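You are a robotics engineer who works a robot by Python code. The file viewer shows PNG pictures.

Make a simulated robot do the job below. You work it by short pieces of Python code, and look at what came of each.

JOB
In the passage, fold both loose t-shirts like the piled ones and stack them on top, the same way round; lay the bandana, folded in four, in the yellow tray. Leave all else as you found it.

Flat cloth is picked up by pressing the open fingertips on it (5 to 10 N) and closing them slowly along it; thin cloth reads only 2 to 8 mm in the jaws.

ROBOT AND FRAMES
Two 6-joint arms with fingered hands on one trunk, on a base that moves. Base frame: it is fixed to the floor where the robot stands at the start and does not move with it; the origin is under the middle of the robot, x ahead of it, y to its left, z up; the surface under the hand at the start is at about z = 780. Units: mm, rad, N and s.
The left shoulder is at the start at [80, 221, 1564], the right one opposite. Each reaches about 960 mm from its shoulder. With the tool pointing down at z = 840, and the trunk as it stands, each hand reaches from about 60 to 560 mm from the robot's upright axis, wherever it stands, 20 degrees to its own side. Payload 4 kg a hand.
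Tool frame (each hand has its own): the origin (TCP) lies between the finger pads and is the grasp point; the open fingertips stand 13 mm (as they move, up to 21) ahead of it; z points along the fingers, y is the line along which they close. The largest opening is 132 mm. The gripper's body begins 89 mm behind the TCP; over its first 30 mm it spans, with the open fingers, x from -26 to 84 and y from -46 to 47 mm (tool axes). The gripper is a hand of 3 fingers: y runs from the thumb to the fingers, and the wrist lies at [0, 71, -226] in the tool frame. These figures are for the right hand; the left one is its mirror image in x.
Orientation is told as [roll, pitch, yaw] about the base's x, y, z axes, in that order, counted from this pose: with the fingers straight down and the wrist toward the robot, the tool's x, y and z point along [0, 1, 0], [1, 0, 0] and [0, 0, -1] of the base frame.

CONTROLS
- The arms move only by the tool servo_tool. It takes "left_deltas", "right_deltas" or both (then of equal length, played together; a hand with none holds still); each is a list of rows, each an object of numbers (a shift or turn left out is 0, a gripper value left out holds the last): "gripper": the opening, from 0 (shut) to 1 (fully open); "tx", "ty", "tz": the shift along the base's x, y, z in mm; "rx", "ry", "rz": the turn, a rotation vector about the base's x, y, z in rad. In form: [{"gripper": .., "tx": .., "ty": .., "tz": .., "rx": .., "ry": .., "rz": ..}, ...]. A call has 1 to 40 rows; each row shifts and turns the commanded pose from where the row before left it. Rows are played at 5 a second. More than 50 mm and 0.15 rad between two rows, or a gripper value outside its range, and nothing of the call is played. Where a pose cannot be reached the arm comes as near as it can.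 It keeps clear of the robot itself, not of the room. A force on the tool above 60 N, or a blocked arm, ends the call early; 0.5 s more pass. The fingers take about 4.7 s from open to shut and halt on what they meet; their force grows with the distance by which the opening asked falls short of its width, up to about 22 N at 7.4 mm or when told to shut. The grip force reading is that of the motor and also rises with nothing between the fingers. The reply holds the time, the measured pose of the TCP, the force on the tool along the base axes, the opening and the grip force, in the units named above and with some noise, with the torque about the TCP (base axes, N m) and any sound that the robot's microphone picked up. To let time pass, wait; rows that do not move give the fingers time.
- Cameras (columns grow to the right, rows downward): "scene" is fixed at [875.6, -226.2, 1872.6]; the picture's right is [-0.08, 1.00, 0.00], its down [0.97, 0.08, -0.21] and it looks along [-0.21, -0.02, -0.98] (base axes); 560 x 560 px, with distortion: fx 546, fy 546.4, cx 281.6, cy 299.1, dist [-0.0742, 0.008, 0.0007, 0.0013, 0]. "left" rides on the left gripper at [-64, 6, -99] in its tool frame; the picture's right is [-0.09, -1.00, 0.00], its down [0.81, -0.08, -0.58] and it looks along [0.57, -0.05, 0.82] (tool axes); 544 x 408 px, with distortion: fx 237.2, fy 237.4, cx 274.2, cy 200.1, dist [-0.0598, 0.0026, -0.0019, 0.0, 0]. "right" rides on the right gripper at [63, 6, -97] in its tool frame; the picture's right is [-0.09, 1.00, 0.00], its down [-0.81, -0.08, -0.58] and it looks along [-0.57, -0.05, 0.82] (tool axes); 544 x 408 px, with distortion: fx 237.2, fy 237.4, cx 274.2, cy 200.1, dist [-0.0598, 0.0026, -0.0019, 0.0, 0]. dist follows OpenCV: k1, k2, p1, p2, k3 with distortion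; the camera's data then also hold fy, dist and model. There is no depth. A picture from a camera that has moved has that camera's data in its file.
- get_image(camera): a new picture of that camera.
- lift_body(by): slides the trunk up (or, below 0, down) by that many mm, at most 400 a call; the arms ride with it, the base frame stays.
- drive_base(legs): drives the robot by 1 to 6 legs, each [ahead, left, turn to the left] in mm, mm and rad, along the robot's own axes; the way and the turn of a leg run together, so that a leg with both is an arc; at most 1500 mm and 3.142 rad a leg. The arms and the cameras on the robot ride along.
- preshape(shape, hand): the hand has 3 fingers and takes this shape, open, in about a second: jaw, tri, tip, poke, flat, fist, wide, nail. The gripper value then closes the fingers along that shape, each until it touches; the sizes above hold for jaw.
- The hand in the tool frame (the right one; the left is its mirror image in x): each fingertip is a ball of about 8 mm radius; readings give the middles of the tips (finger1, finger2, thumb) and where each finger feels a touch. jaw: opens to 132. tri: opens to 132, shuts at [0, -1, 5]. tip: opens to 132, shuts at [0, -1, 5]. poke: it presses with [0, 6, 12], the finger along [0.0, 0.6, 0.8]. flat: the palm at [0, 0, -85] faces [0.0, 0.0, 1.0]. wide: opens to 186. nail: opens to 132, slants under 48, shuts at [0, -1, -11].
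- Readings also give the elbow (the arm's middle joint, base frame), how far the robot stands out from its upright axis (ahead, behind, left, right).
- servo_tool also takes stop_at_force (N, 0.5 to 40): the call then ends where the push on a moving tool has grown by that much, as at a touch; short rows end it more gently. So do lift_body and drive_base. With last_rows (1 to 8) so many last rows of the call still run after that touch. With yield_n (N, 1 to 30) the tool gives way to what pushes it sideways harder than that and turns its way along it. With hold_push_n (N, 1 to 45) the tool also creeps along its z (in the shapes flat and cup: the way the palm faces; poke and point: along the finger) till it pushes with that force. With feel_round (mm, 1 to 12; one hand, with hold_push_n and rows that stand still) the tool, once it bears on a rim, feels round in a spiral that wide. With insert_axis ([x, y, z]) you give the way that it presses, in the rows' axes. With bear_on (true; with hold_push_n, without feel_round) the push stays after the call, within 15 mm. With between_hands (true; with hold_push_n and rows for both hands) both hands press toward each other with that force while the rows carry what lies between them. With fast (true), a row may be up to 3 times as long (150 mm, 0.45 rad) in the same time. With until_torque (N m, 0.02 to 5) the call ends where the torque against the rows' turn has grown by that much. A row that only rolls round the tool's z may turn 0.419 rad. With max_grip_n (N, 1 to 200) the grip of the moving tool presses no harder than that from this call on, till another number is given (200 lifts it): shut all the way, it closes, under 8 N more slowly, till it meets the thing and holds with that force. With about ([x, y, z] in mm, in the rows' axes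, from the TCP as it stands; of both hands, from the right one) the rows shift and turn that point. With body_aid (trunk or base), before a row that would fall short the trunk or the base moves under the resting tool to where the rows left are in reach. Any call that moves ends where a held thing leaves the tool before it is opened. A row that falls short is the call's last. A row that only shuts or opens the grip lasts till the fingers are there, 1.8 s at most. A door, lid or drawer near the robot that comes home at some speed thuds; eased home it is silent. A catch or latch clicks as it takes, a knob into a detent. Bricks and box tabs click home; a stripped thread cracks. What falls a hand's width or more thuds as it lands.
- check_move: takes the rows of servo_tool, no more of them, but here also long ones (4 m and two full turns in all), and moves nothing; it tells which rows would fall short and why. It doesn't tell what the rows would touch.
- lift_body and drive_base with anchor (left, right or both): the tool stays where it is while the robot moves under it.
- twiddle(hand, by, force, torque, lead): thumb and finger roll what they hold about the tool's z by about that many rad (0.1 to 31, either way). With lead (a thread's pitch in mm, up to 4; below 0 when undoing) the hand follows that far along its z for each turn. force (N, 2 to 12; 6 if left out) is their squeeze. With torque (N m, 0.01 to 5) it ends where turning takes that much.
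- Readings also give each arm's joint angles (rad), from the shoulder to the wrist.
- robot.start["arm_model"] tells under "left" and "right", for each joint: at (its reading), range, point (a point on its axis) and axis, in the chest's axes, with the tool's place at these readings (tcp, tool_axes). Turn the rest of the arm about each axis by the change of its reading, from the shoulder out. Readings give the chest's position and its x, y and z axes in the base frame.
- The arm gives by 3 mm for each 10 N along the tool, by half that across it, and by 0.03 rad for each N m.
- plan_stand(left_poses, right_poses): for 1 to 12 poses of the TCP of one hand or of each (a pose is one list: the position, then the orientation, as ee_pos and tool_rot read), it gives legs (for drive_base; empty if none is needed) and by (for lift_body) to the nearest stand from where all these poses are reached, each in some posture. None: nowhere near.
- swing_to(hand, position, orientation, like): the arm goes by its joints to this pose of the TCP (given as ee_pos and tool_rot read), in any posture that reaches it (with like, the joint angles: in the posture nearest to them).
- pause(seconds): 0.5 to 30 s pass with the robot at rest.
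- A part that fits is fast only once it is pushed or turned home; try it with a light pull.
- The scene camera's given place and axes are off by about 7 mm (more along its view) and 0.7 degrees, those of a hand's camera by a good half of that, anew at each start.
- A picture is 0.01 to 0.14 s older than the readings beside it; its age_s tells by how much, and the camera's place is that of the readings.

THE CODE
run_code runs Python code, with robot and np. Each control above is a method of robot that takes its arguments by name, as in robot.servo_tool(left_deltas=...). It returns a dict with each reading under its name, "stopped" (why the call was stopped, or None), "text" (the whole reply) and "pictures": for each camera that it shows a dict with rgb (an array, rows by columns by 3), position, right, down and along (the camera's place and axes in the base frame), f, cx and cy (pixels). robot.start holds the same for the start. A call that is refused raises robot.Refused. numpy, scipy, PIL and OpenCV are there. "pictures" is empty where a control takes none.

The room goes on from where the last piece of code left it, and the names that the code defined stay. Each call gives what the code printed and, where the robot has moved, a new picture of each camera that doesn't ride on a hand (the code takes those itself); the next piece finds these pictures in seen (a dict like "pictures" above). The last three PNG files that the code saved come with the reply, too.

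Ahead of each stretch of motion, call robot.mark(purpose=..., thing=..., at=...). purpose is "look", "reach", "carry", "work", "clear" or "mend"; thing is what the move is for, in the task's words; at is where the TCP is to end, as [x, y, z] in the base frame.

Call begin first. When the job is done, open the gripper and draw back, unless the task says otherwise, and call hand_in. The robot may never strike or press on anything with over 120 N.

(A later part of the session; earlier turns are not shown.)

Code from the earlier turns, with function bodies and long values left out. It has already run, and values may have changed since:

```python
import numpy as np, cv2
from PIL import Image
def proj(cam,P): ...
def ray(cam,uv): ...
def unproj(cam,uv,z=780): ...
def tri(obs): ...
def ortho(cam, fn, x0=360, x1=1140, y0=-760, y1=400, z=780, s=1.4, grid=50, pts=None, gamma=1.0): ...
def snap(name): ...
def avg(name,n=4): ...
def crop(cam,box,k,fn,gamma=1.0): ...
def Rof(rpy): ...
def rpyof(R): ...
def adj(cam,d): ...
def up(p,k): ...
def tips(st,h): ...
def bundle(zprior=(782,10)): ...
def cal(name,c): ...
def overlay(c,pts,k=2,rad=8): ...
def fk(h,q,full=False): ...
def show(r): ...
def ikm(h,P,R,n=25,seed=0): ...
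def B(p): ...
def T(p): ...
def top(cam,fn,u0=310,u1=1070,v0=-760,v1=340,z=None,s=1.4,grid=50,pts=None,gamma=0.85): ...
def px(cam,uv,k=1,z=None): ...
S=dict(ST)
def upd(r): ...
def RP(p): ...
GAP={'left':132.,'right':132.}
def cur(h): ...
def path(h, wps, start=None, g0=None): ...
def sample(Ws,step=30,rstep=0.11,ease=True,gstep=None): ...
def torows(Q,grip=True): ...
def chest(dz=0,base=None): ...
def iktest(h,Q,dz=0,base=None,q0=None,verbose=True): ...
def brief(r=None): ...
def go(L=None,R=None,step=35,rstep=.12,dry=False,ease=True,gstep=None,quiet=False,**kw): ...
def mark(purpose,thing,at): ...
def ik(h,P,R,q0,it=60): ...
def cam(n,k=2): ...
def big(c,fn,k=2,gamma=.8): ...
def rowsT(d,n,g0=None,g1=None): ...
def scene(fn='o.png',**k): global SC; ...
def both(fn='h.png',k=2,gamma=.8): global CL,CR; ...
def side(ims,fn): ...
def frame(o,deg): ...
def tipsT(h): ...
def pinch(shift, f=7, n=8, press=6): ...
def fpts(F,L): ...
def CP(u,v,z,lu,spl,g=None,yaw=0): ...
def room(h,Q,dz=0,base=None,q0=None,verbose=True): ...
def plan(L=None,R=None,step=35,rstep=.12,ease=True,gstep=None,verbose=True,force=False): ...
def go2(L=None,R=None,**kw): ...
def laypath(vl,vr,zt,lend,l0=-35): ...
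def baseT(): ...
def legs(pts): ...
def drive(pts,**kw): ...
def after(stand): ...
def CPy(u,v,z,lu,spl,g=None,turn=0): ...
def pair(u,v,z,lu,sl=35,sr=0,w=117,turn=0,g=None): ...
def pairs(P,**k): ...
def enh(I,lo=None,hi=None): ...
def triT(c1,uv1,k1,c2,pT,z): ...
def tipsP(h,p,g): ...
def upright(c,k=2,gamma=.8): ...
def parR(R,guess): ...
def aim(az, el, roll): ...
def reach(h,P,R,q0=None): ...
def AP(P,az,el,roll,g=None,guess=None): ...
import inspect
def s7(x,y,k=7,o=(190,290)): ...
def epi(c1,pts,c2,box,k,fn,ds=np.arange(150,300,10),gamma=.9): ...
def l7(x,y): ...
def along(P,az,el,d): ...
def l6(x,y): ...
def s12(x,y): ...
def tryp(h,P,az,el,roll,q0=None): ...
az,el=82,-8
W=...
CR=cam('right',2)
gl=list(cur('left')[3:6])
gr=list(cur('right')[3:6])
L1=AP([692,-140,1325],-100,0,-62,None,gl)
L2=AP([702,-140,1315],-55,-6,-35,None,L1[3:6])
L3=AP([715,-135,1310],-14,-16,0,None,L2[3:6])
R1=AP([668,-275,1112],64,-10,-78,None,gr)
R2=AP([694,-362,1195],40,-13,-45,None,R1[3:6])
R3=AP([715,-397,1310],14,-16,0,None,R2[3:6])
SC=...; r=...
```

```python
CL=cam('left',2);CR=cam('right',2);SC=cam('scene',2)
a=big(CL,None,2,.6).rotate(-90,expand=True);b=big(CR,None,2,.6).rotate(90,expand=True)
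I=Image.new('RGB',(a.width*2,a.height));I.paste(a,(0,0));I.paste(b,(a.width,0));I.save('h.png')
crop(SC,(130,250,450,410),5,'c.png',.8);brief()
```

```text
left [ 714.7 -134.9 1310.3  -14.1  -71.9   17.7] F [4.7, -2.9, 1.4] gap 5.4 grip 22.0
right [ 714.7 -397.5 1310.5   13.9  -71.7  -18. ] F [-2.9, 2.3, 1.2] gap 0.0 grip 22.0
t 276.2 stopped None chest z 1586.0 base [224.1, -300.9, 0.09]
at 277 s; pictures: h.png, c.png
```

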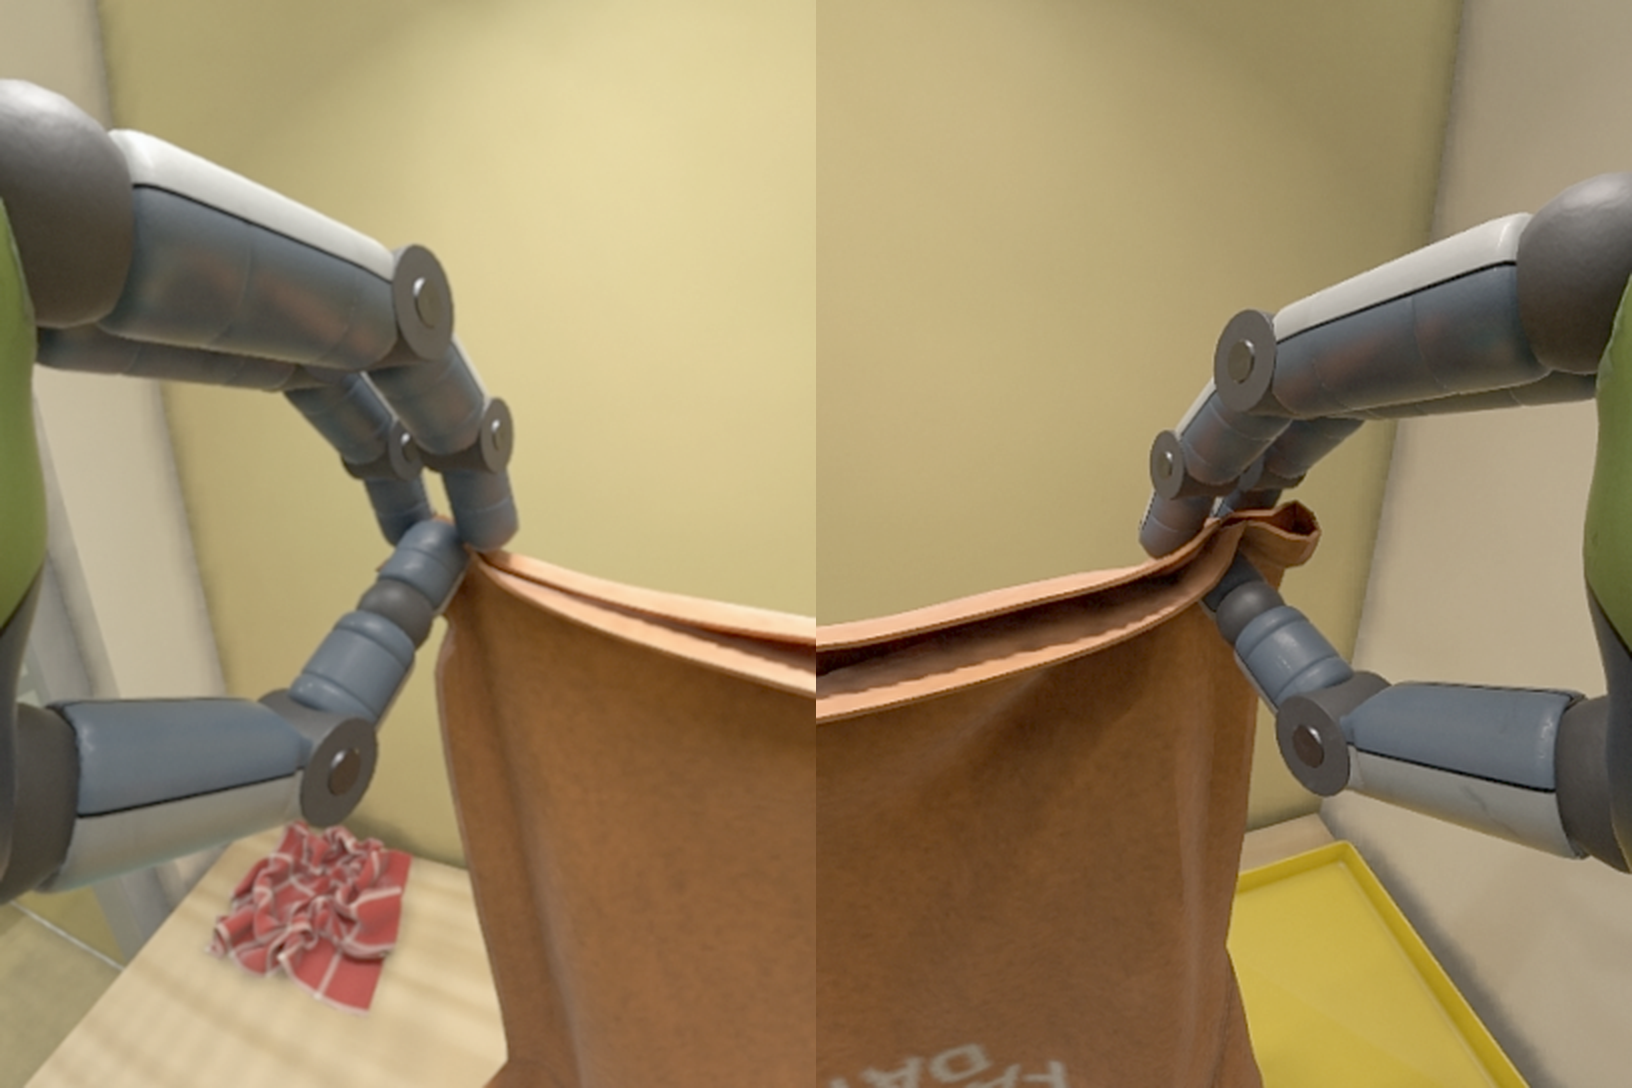

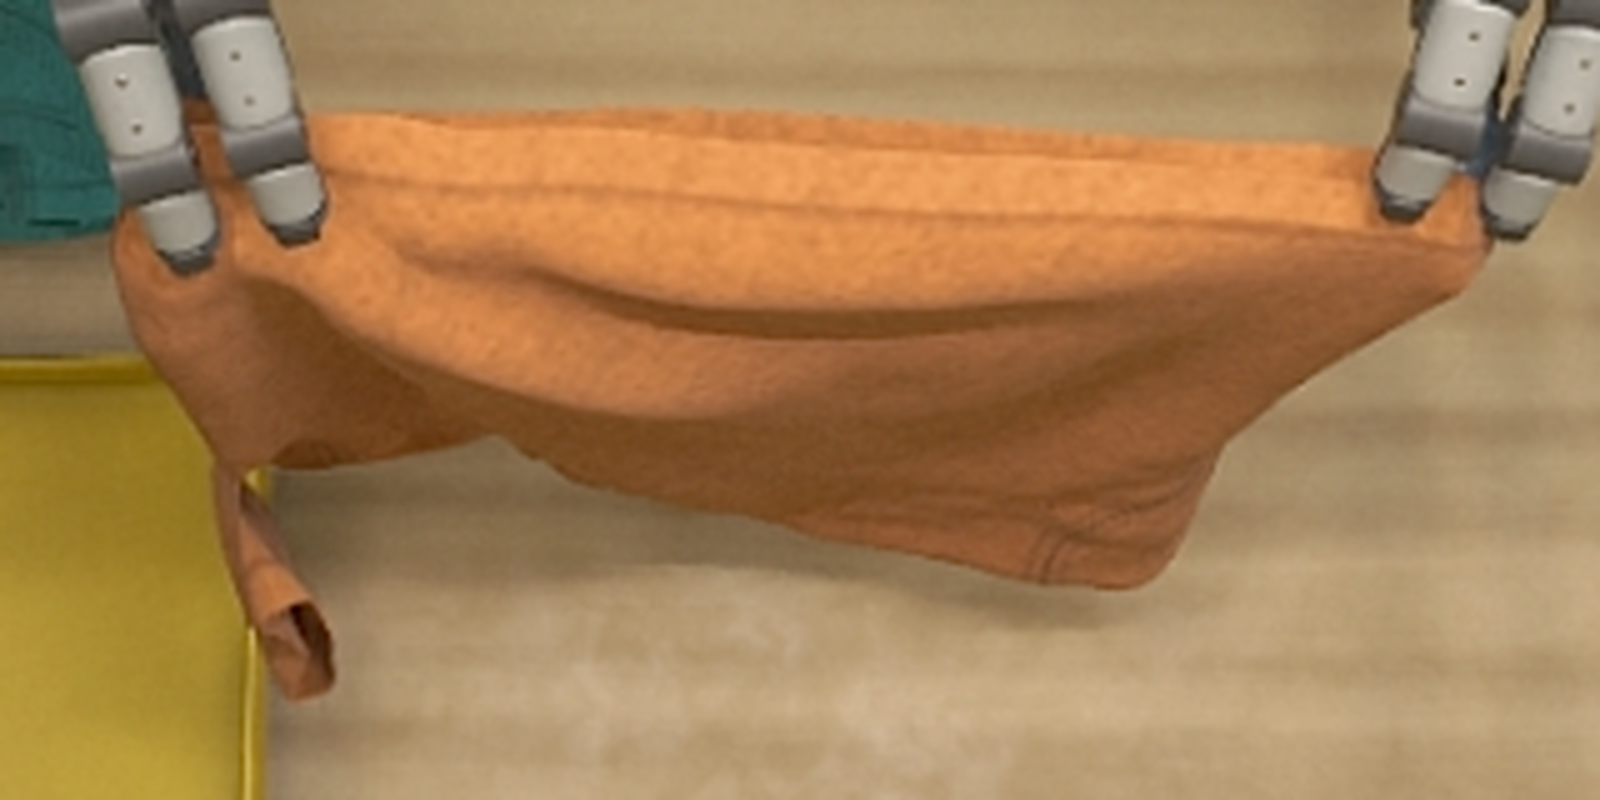

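```python
print(after((0,-88,0)))
mark('carry','orange t-shirt',[517,-35,1310])
r=drive([(38,-296,0),(0,-88,0)])
```

```text
{'left elbow': array([  71.,  132., 1207.]), 'left tcp': array([ 518.,   94., 1310.]), 'right elbow': array([  87., -306., 1207.]), 'right tcp': array([ 517., -169., 1310.])}
left [ 519.2   96.1 1310.   -14.5  -71.7   18.4] F [4.1, -2.4, 2.0] gap 5.4 grip 22.4
right [ 517.6 -166.7 1310.7   13.6  -71.8  -17.6] F [-3.0, 2.5, 1.1] gap 0.0 grip 22.1
t 280.2 stopped None chest z 1586.0 base [5.9, -84.9, 0.078]
  > stops so far: 1
base (table frame) [ -1.4 -85.1  -0.4]
at 280 s; pictures: scene
```

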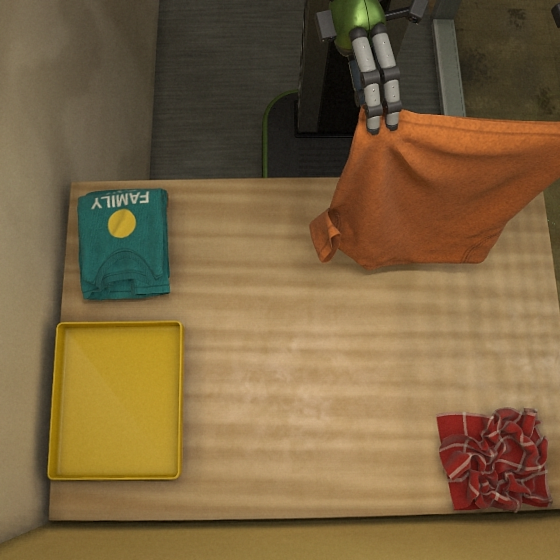

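```python
SC=cam('scene',3);crop(SC,(290,100,560,290),6,'c.png',.8)
for h,v in(('left',60),('right',-202)):
    for lu in(-70,-55,-45):
        print(h,lu,[tryp(h,(u,v,z),(-12 if h=='left' else 12),-90-lu,0) for u,z in[(780,1240),(780,1200),(700,1150),(600,1050),(480,920),(380,800)]])
```

```text
left -70 ['1.52', '1.42', '1.37', '1.12', '0.70', '0.25']
left -55 ['1.81', '1.71', '1.71', '1.50', '1.11', '0.69']
left -45 ['1.96', '1.87', '1.89', '1.72', '1.36', '0.96']
right -70 ['1.51', '1.41', '1.36', '1.12', '0.70', '0.30']
right -55 ['1.80', '1.70', '1.70', '1.50', '1.11', '0.70']
right -45 ['1.95', '1.85', '1.89', '1.72', '1.36', '0.96']
at 285 s; pictures: c.png
```

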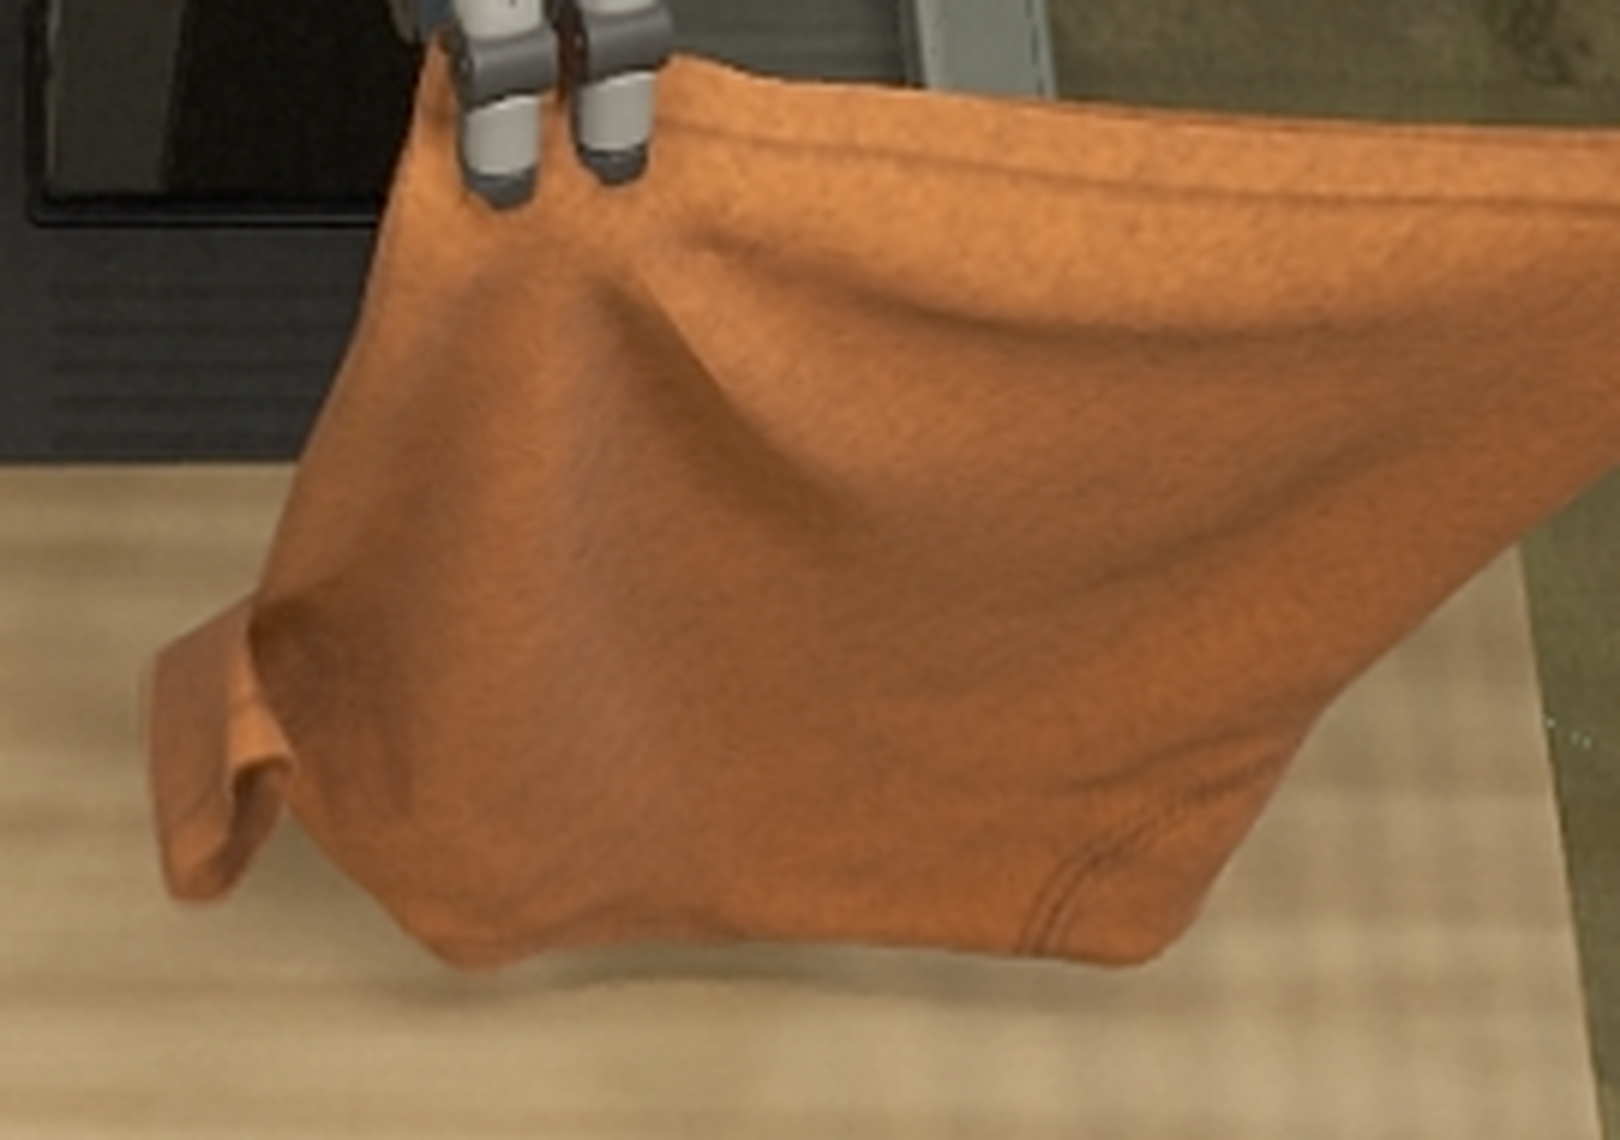

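```python
def hp(u,v,z,lu,turn=0,w=260,tilt=0,g=None,sp=12):
    c,s=np.cos(np.radians(turn)),np.sin(np.radians(turn));d=np.array([-s,c])*w/2*np.cos(np.radians(tilt));dz=w/2*np.sin(np.radians(tilt))
    return AP([u+d[0],v+d[1],z+dz],turn-sp,-90-lu,0,g,[turn,lu,10]),AP([u-d[0],v-d[1],z-dz],turn+sp,-90-lu,0,g,[turn,lu,-10])
def hps(P):
    X=[hp(*p) for p in P];return [x[0] for x in X],[x[1] for x in X]
L,R=hps([(660,-35,1275,-62),(775,-35,1212,-48)])
if plan(L,R):
    mark('carry','orange t-shirt',R[-1])
    r=go2(L,R,step=28);robot.pause(seconds=1.5)
    CL=cam('left',1);CR=cam('right',1);SC=cam('scene',1)
    a=big(CL,None,2,.6).rotate(-90,expand=True);b=big(CR,None,2,.6).rotate(90,expand=True)
    I=Image.new('RGB',(a.width*2,a.height));I.paste(a,(0,0));I.paste(b,(a.width,0));I.save('h.png')
    crop(SC,(290,260,560,450),6,'c.png',.8)
```

```text
10 rows every row is in reach
left OK bad [] elbow v 129..137 u 75..331 z>1207 | wrist v 120..145 u 328..657 z>1416 | cam v>31 | j3>1.37 j5<1.95 j6<0.20
right OK bad [] elbow v -301..-254 u 89..335 z>1208 | wrist v -214..-190 u 326..657 z>1415 | cam v>-111 | j3>1.31 j5<1.93 j6<0.08
left [ 775.3   93.  1211.3  -12.2  -46.7   10. ] F [1.8, -2.4, 1.8] gap 5.4 grip 22.5
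right [ 775.5 -166.4 1211.4   12.1  -47.   -10.1] F [-2.0, 1.6, 0.8] gap 0.0 grip 22.3
t 288.0 stopped None chest z 1586.0 base [5.9, -84.9, 0.078]
  > left joints allow a turn about the tool's z of: [2.793, -3.142]
  > right joints allow a turn about the tool's z of: [2.967, -2.967]
  > stops so far: 1
at 291 s; pictures: scene, h.png, c.png
```

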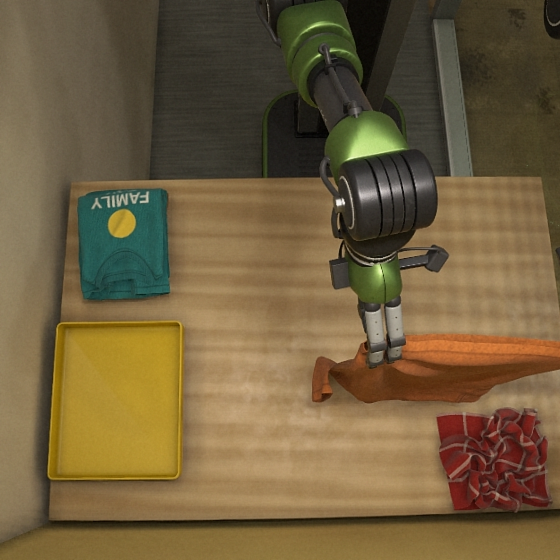

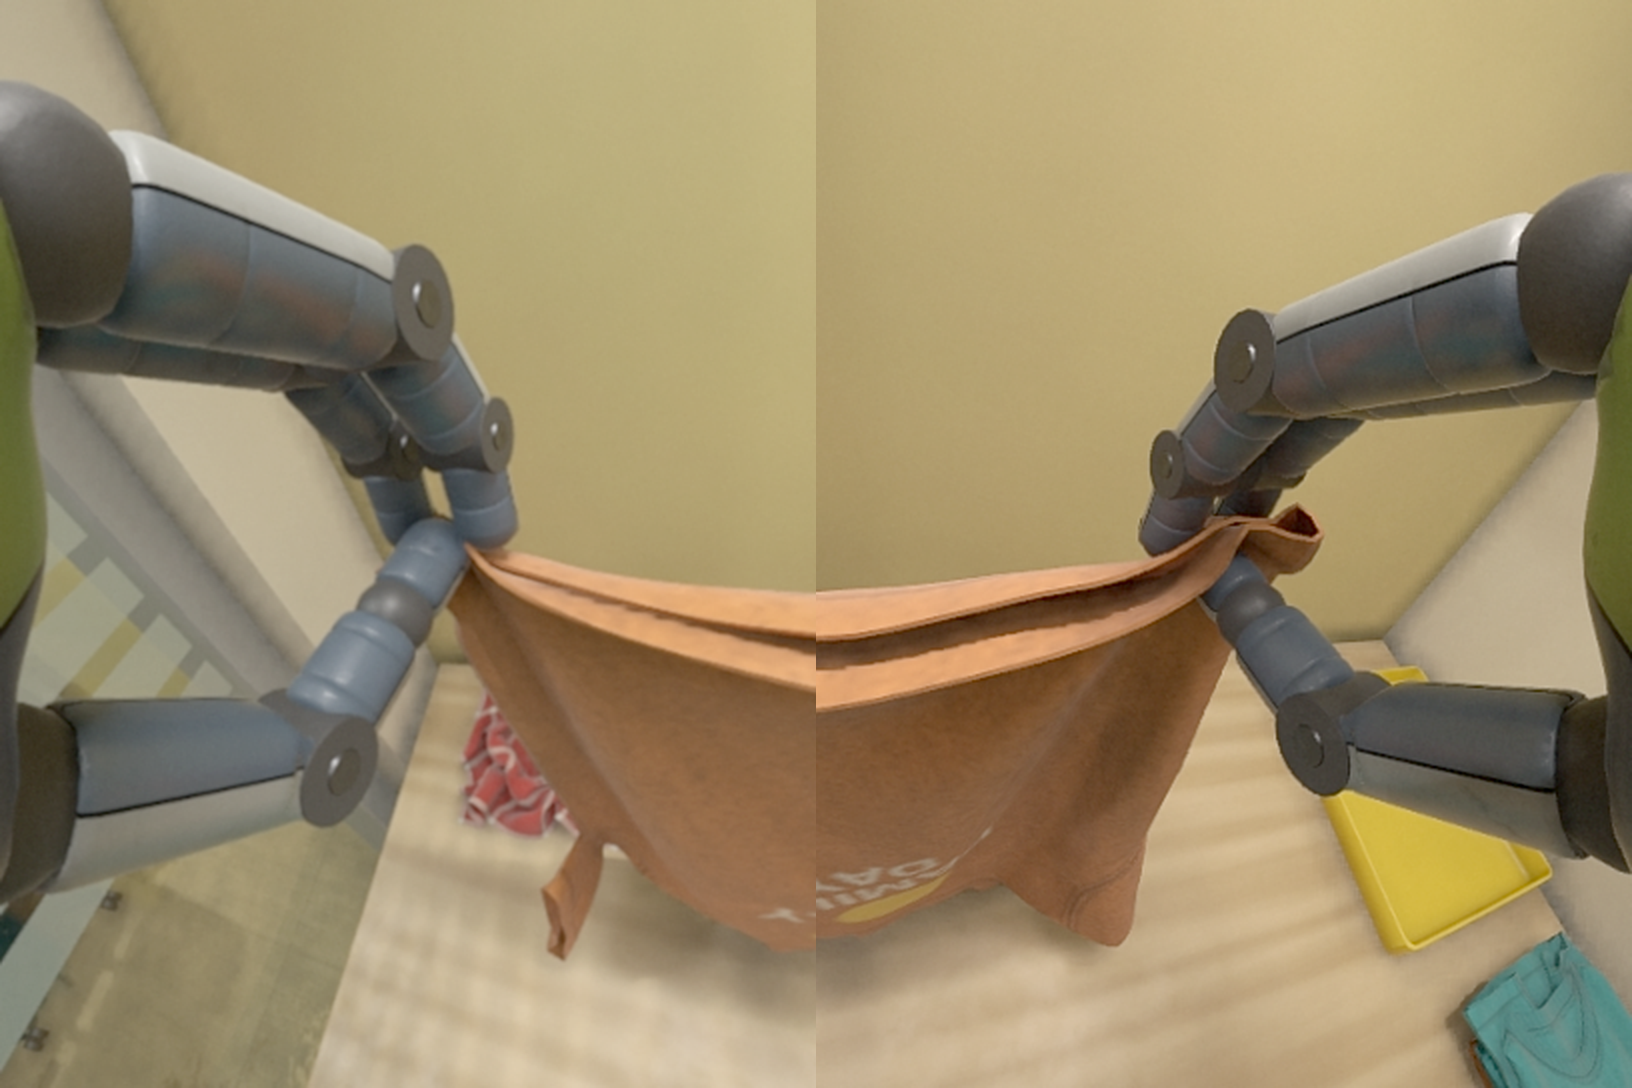

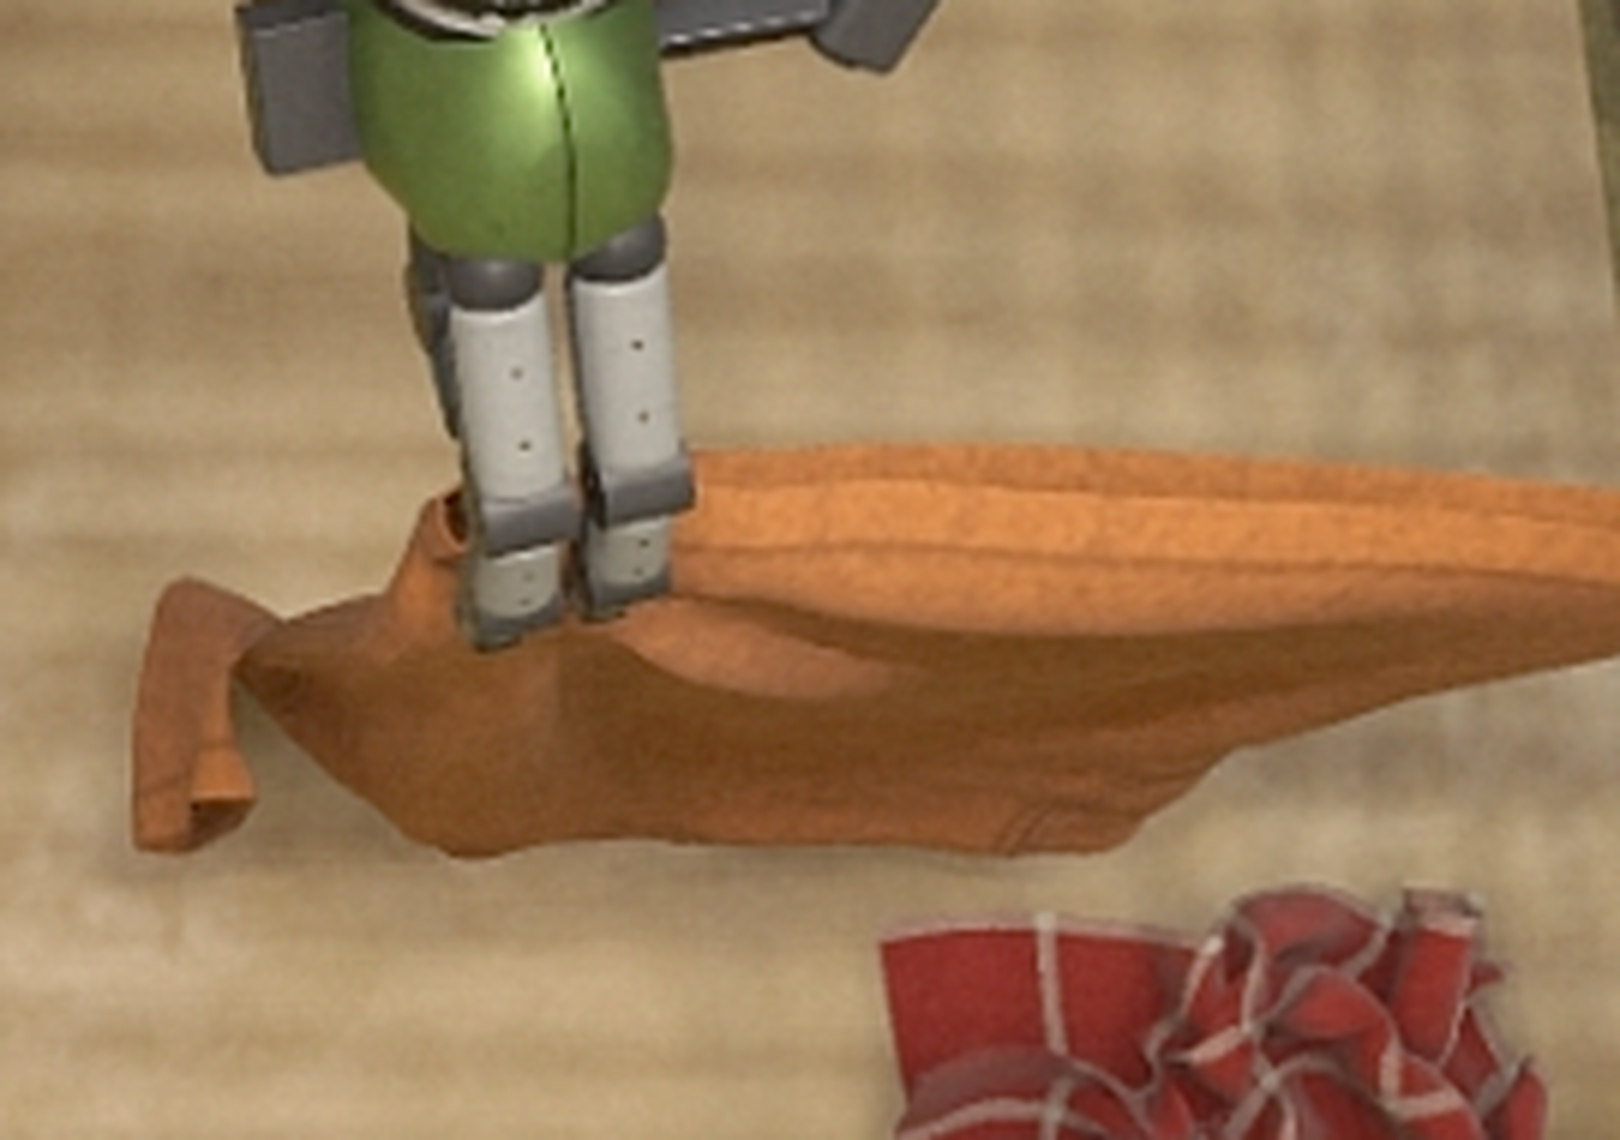

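```python
L,R=hps([(805,-100,1212,-49),(815,-138,1195,-49),(790,-128,1158,-49),(715,-100,1110,-49),(620,-90,1030,-48),(500,-88,915,-47),(425,-88,845,-46)])
if plan(L,R,step=22):
    mark('carry','orange t-shirt',R[-1])
    r=go2(L,R,step=22)
    scene('o.png',u0=300,u1=900,v0=-450,v1=280,s=2)
    both('h.png')
```

```text
32 rows every row is in reach
left OK bad [] elbow v 82..152 u 22..361 z>1207 | wrist v 18..118 u 314..694 z>1053 | cam v>-71 | j3>1.10 j5<1.88 j6<0.18
right OK bad [] elbow v -323..-256 u 20..357 z>1207 | wrist v -293..-192 u 314..694 z>1053 | cam v>-204 | j3>1.16 j5<1.84 j6<0.18
left [423.8  43.1 845.9 -11.7 -45.2   9.4] F [2.4, -1.6, 1.7] gap 5.1 grip 21.8
right [ 423.8 -218.   845.5   11.8  -44.8   -9.5] F [-1.5, 2.3, 1.3] gap 0.0 grip 22.1
t 297.5 stopped None chest z 1586.0 base [5.9, -84.9, 0.078]
  > left joints allow a turn about the tool's z of: [2.967, -2.793]
  > right joints allow a turn about the tool's z of: [2.793, -2.967]
  > stops so far: 1
at 298 s; pictures: scene, o.png, h.png
```

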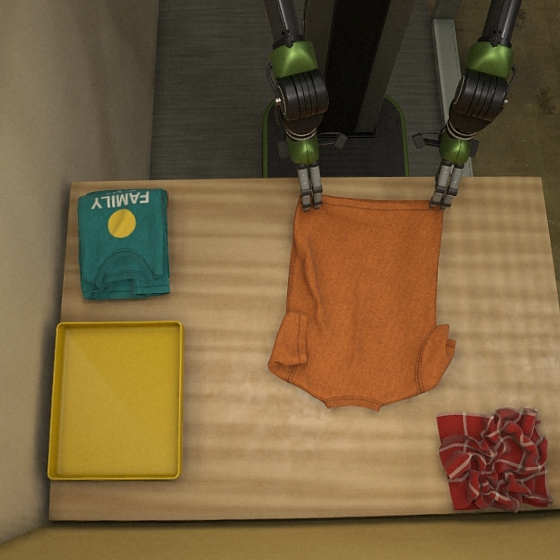

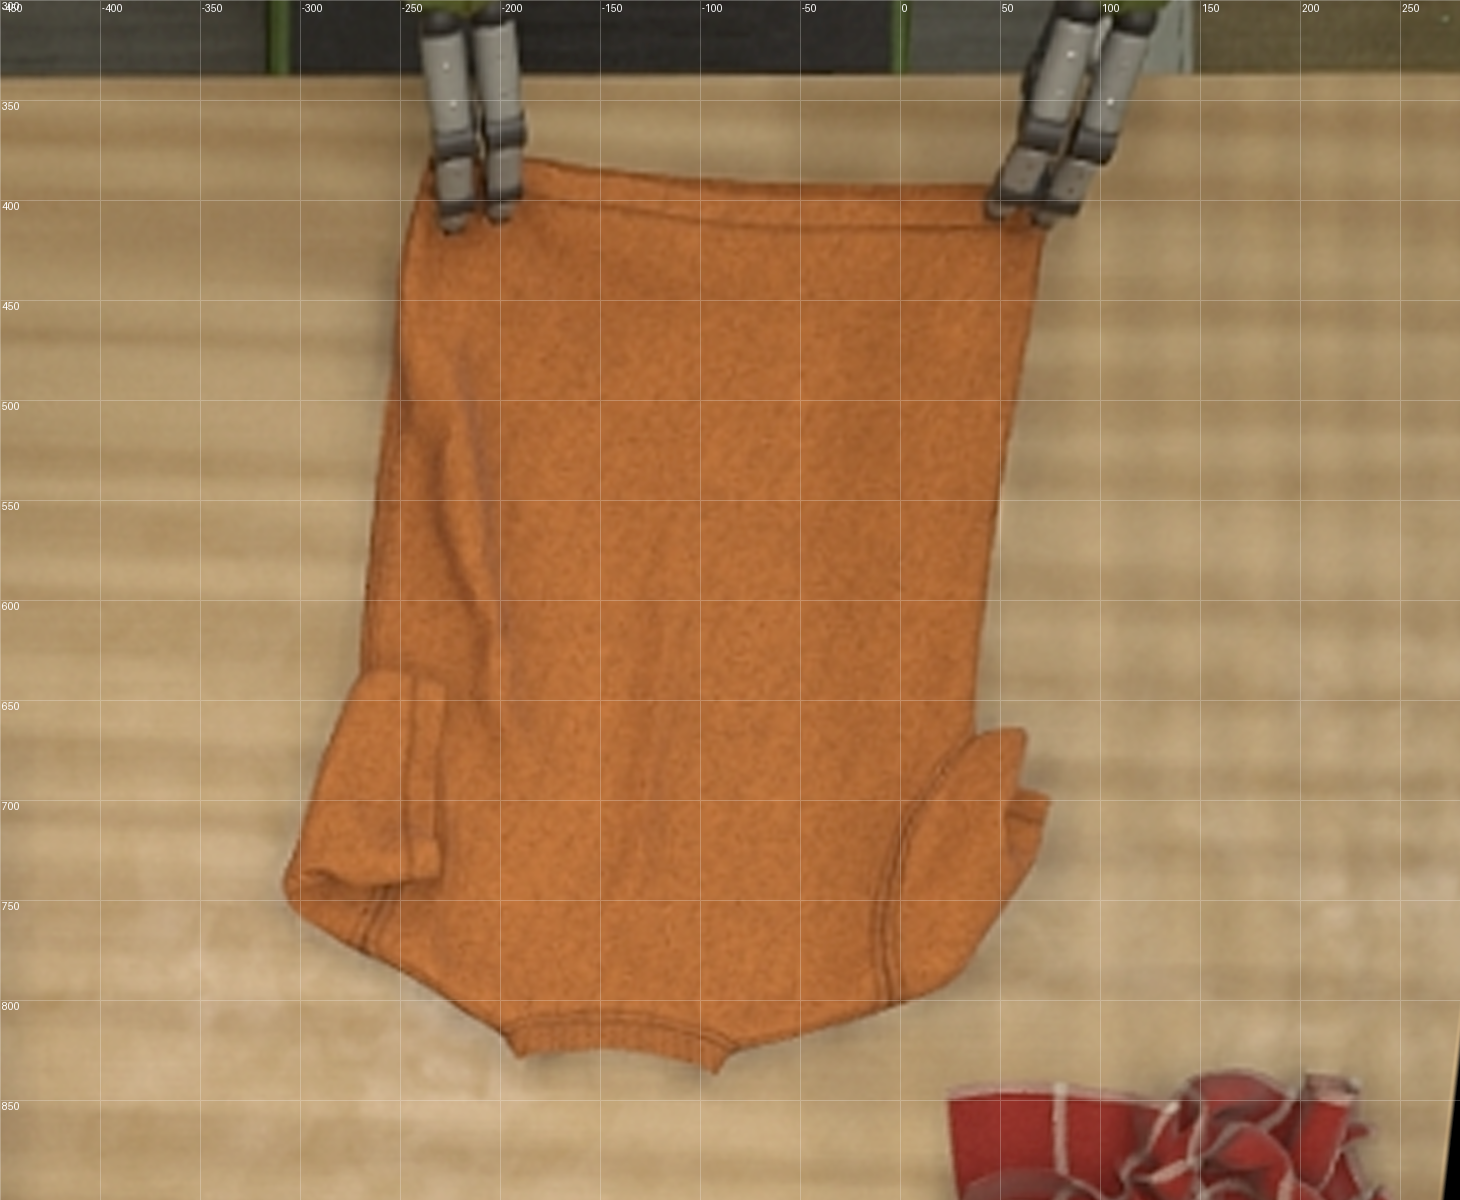

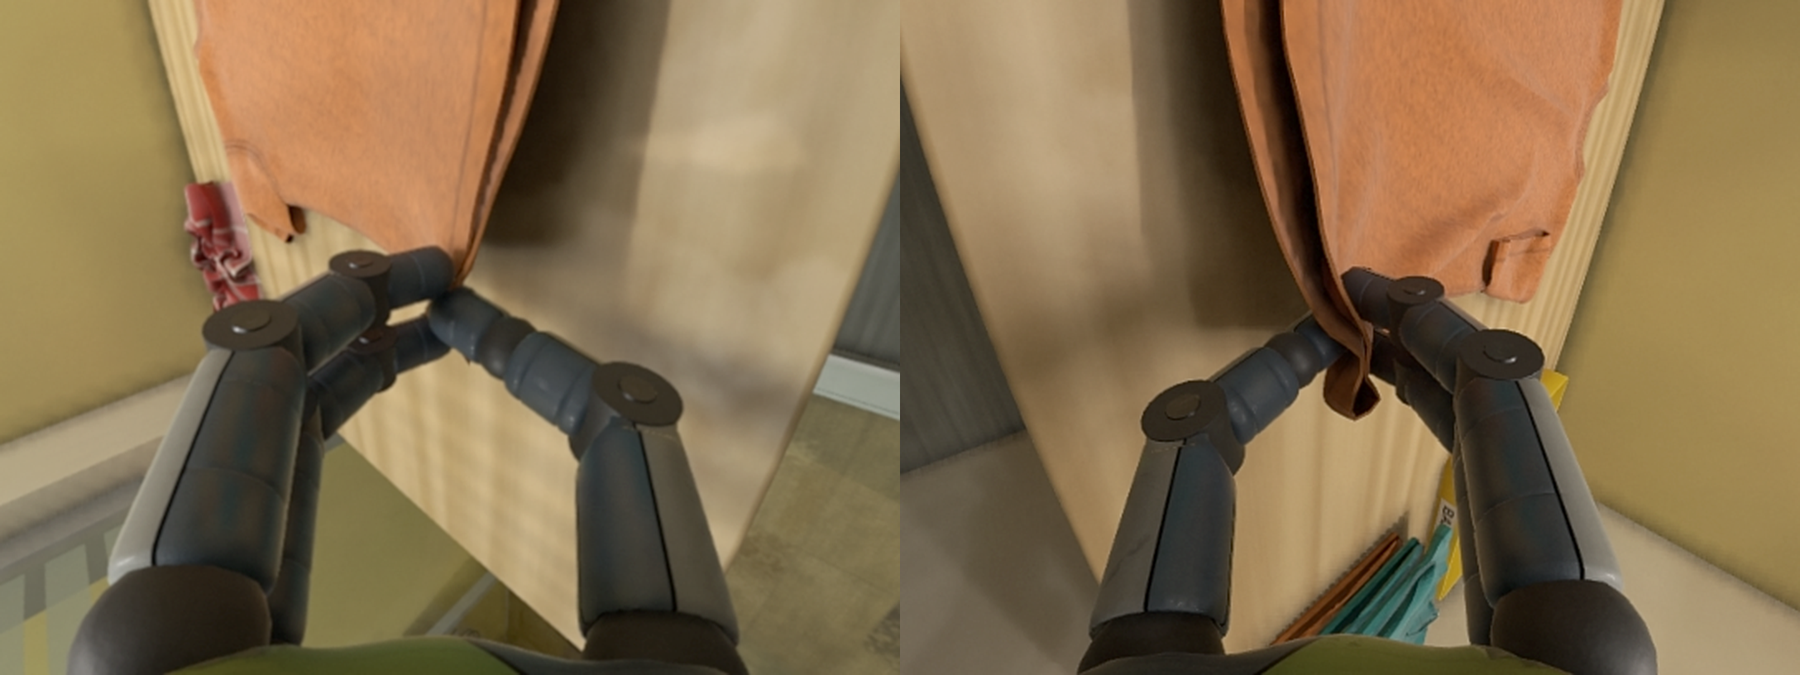

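```python
def hl(u,v,z,lu=-45,g=None): return AP([u,v,z],-12,-90-lu,0,g,[0,lu,10])
def hr(u,v,z,lu=-45,g=None): return AP([u,v,z],12,-90-lu,0,g,[0,lu,-10])
L=[hl(392,24,818),hl(361,12,804)];R=[hr(401,-238,818),hr(375,-251,804)]
if plan(L,R,step=14):
    mark('carry','orange t-shirt',R[-1])
    r=go2(L,R,step=14)
    scene('o.png',u0=300,u1=900,v0=-450,v1=280,s=2)
```

```text
8 rows every row is in reach
left OK bad [] elbow v 152..172 u 11..20 z>1212 | wrist v 35..66 u 254..313 z>1014 | cam v>-52 | j3>1.36 j5<1.10 j6<0.32
right OK bad [] elbow v -323..-321 u -6..19 z>1212 | wrist v -274..-241 u 268..314 z>1014 | cam v>-187 | j3>1.37 j5<1.10 j6<0.07
left [361.8  11.2 804.3 -12.  -44.2   9.6] F [2.3, -2.2, 1.3] gap 5.1 grip 22.0
right [ 375.3 -251.1  804.    12.1  -44.3   -9.2] F [-1.6, 1.6, 1.1] gap 0.0 grip 22.2
t 300.1 stopped None chest z 1586.0 base [5.9, -84.9, 0.078]
  > left joints allow a turn about the tool's z of: [3.316, -2.443]
  > right joints allow a turn about the tool's z of: [2.967, -2.793]
  > stops so far: 1
at 300 s; pictures: scene, o.png
```

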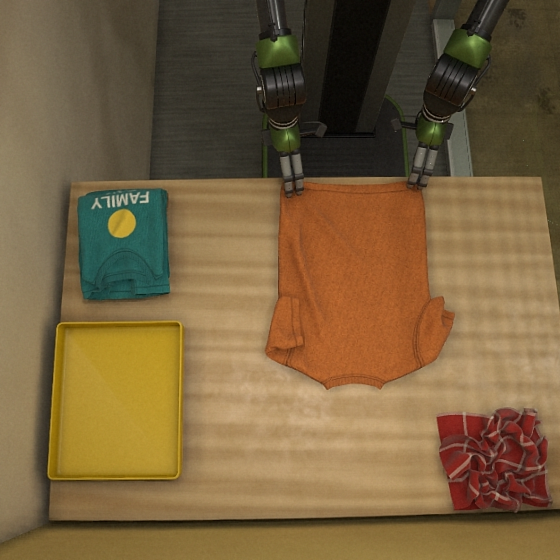

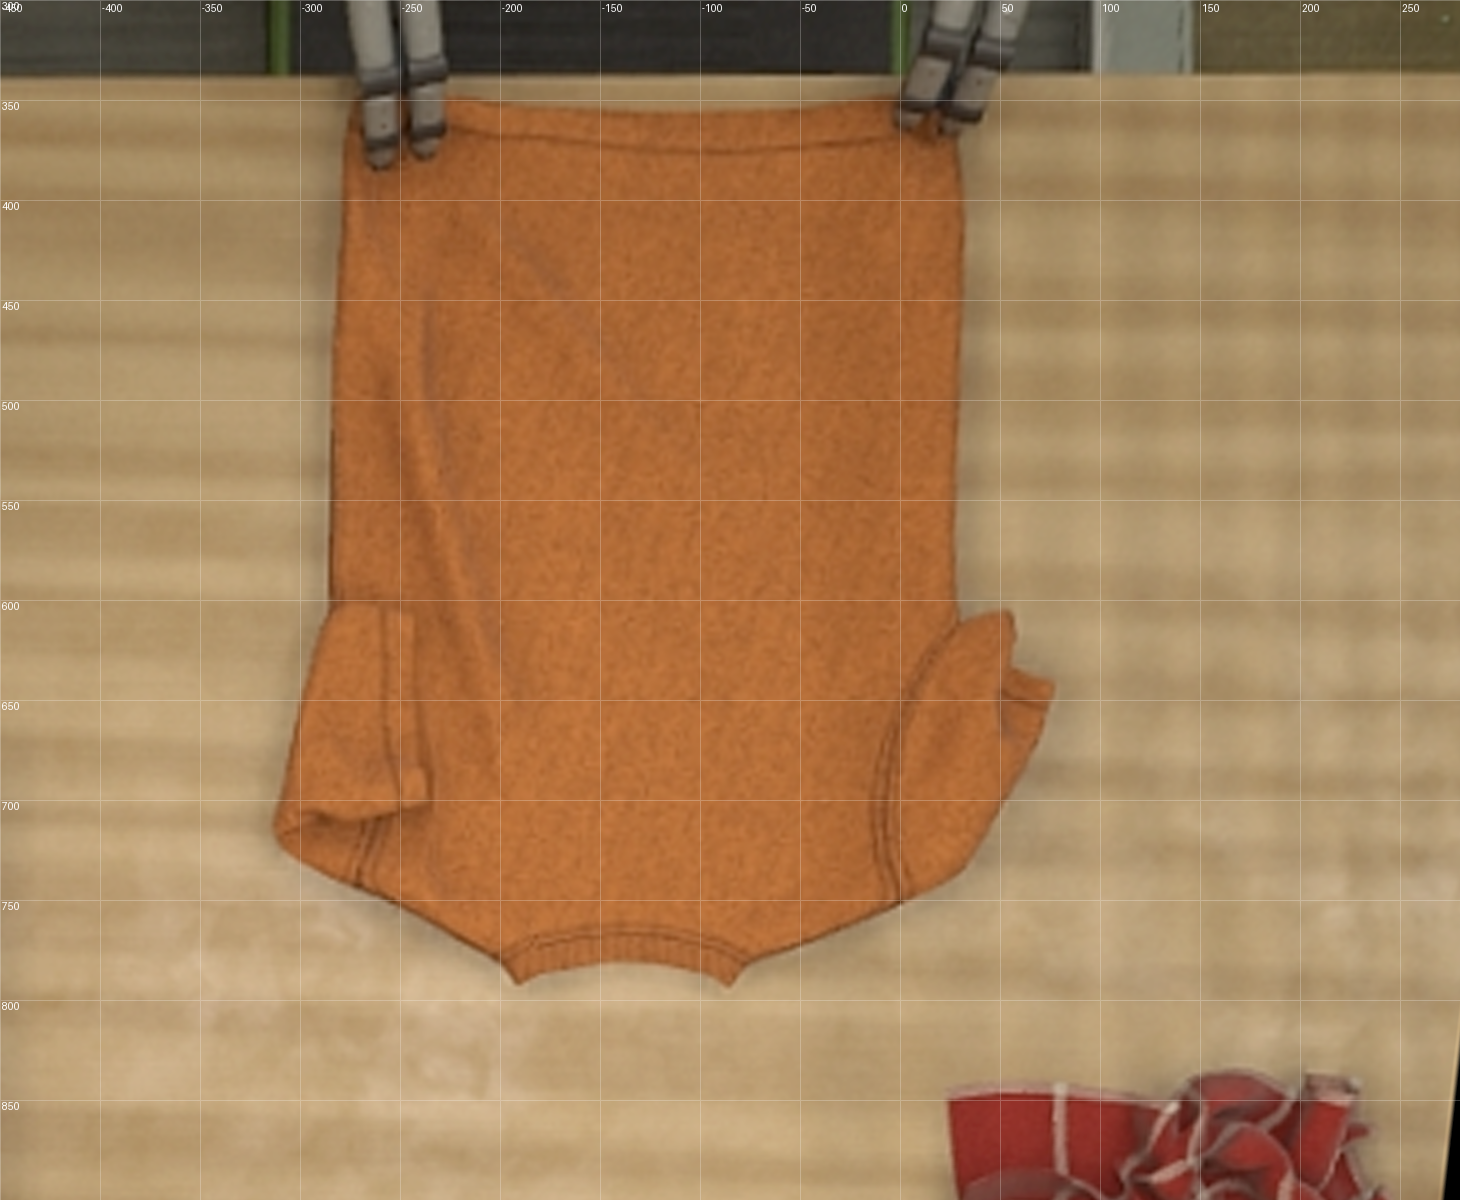

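```python
def rq(h,p,dz):
    C,A=chest(dz);best=None
    for q0 in(S[h+'_joint angles'],[0,0,0,1.4,0,-1.3,1.5 if p[3]>0 else -1.5],[0,0,0,1.4,0,-1.3,-1.5 if p[3]>0 else 1.5]):
        q,e,er=ik(h,A.T@(B(p[:3])-C),A.T@RP(p),np.array(q0,float),120)
        if e<1 and er<.01: return '%.2f/%.2f'%(q[3],abs(q[5]))
    return '    -    '
tests=[('right',[695,-250,800,-90,0,0]),('right',[690,-170,900,-90,0,0]),('right',[685,-60,825,-90,0,0]),('right',[695,-240,800,0,-25,0]),('right',[685,-60,825,0,-25,0]),
 ('left',[375,-268,799,90,0,0]),('left',[375,-200,880,90,0,0]),('left',[375,-130,810,90,0,0]),('left',[648,62,799,90,0,0]),('left',[680,-60,920,90,0,0]),('left',[685,-205,825,90,0,0]),('right',[375,18,799,-90,0,0]),('right',[375,-50,880,-90,0,0])]
for h,p in tests: print(h,p,[rq(h,p,dz) for dz in(0,-83,-150,-210,-272)])
```

```text
right [695, -250, 800, -90, 0, 0] ['    -    ', '    -    ', '    -    ', '0.55/1.41', '0.87/1.60']
right [690, -170, 900, -90, 0, 0] ['    -    ', '    -    ', '0.80/1.47', '1.00/1.61', '1.14/1.73']
right [685, -60, 825, -90, 0, 0] ['    -    ', '    -    ', '    -    ', '0.53/1.24', '0.84/1.43']
right [695, -240, 800, 0, -25, 0] ['    -    ', '    -    ', '0.49/1.49', '0.87/1.77', '1.08/1.96']
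right [685, -60, 825, 0, -25, 0] ['    -    ', '    -    ', '    -    ', '0.66/1.69', '0.91/1.91']
left [375, -268, 799, 90, 0, 0] ['0.46/0.56', '1.09/0.86', '1.36/1.05', '1.55/1.20', '1.70/1.36']
left [375, -200, 880, 90, 0, 0] ['1.27/0.96', '1.57/1.17', '1.76/1.34', '1.90/1.49', '2.01/1.64']
left [375, -130, 810, 90, 0, 0] ['1.09/0.88', '1.46/1.09', '1.69/1.25', '1.86/1.40', '2.01/1.55']
left [648, 62, 799, 90, 0, 0] ['    -    ', '    -    ', '0.67/1.36', '0.97/1.54', '1.18/1.68']
left [680, -60, 920, 90, 0, 0] ['    -    ', '0.55/1.26', '0.89/1.46', '1.07/1.60', '1.18/1.72']
left [685, -205, 825, 90, 0, 0] ['    -    ', '    -    ', '    -    ', '    -    ', '0.49/1.21']
right [375, 18, 799, -90, 0, 0] ['0.86/0.74', '1.30/0.98', '1.54/1.15', '1.72/1.30', '1.87/1.45']
right [375, -50, 880, -90, 0, 0] ['1.42/1.07', '1.70/1.27', '1.89/1.43', '2.03/1.58', '2.15/1.74']
at 300 s; pictures: none, as the robot has not moved
```

```python
CL=cam('left',4);CR=cam('right',4);SC=cam('scene',4)
def zoomat(c,P,w,hh,k,rot=0,gamma=.9):
    q=proj(c,B(P));I=crop(c,(int(q[0]-w),int(q[1]-hh),int(q[0]+w),int(q[1]+hh)),k,None,gamma);return I.rotate(rot,expand=True)
zoomat(CR,[660,-260,790],45,55,14,90).save('b.png');zoomat(CL,[660,40,790],45,55,14,-90).save('a.png')
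I=Image.new('RGB',(1600,1100));I.paste(zoomat(SC,[670,-265,785],28,39,14),(0,0));I.paste(zoomat(SC,[670,35,785],28,39,14),(800,0));I.save('c.png')
```

```text
at 300 s; pictures: b.png, a.png, c.png
```

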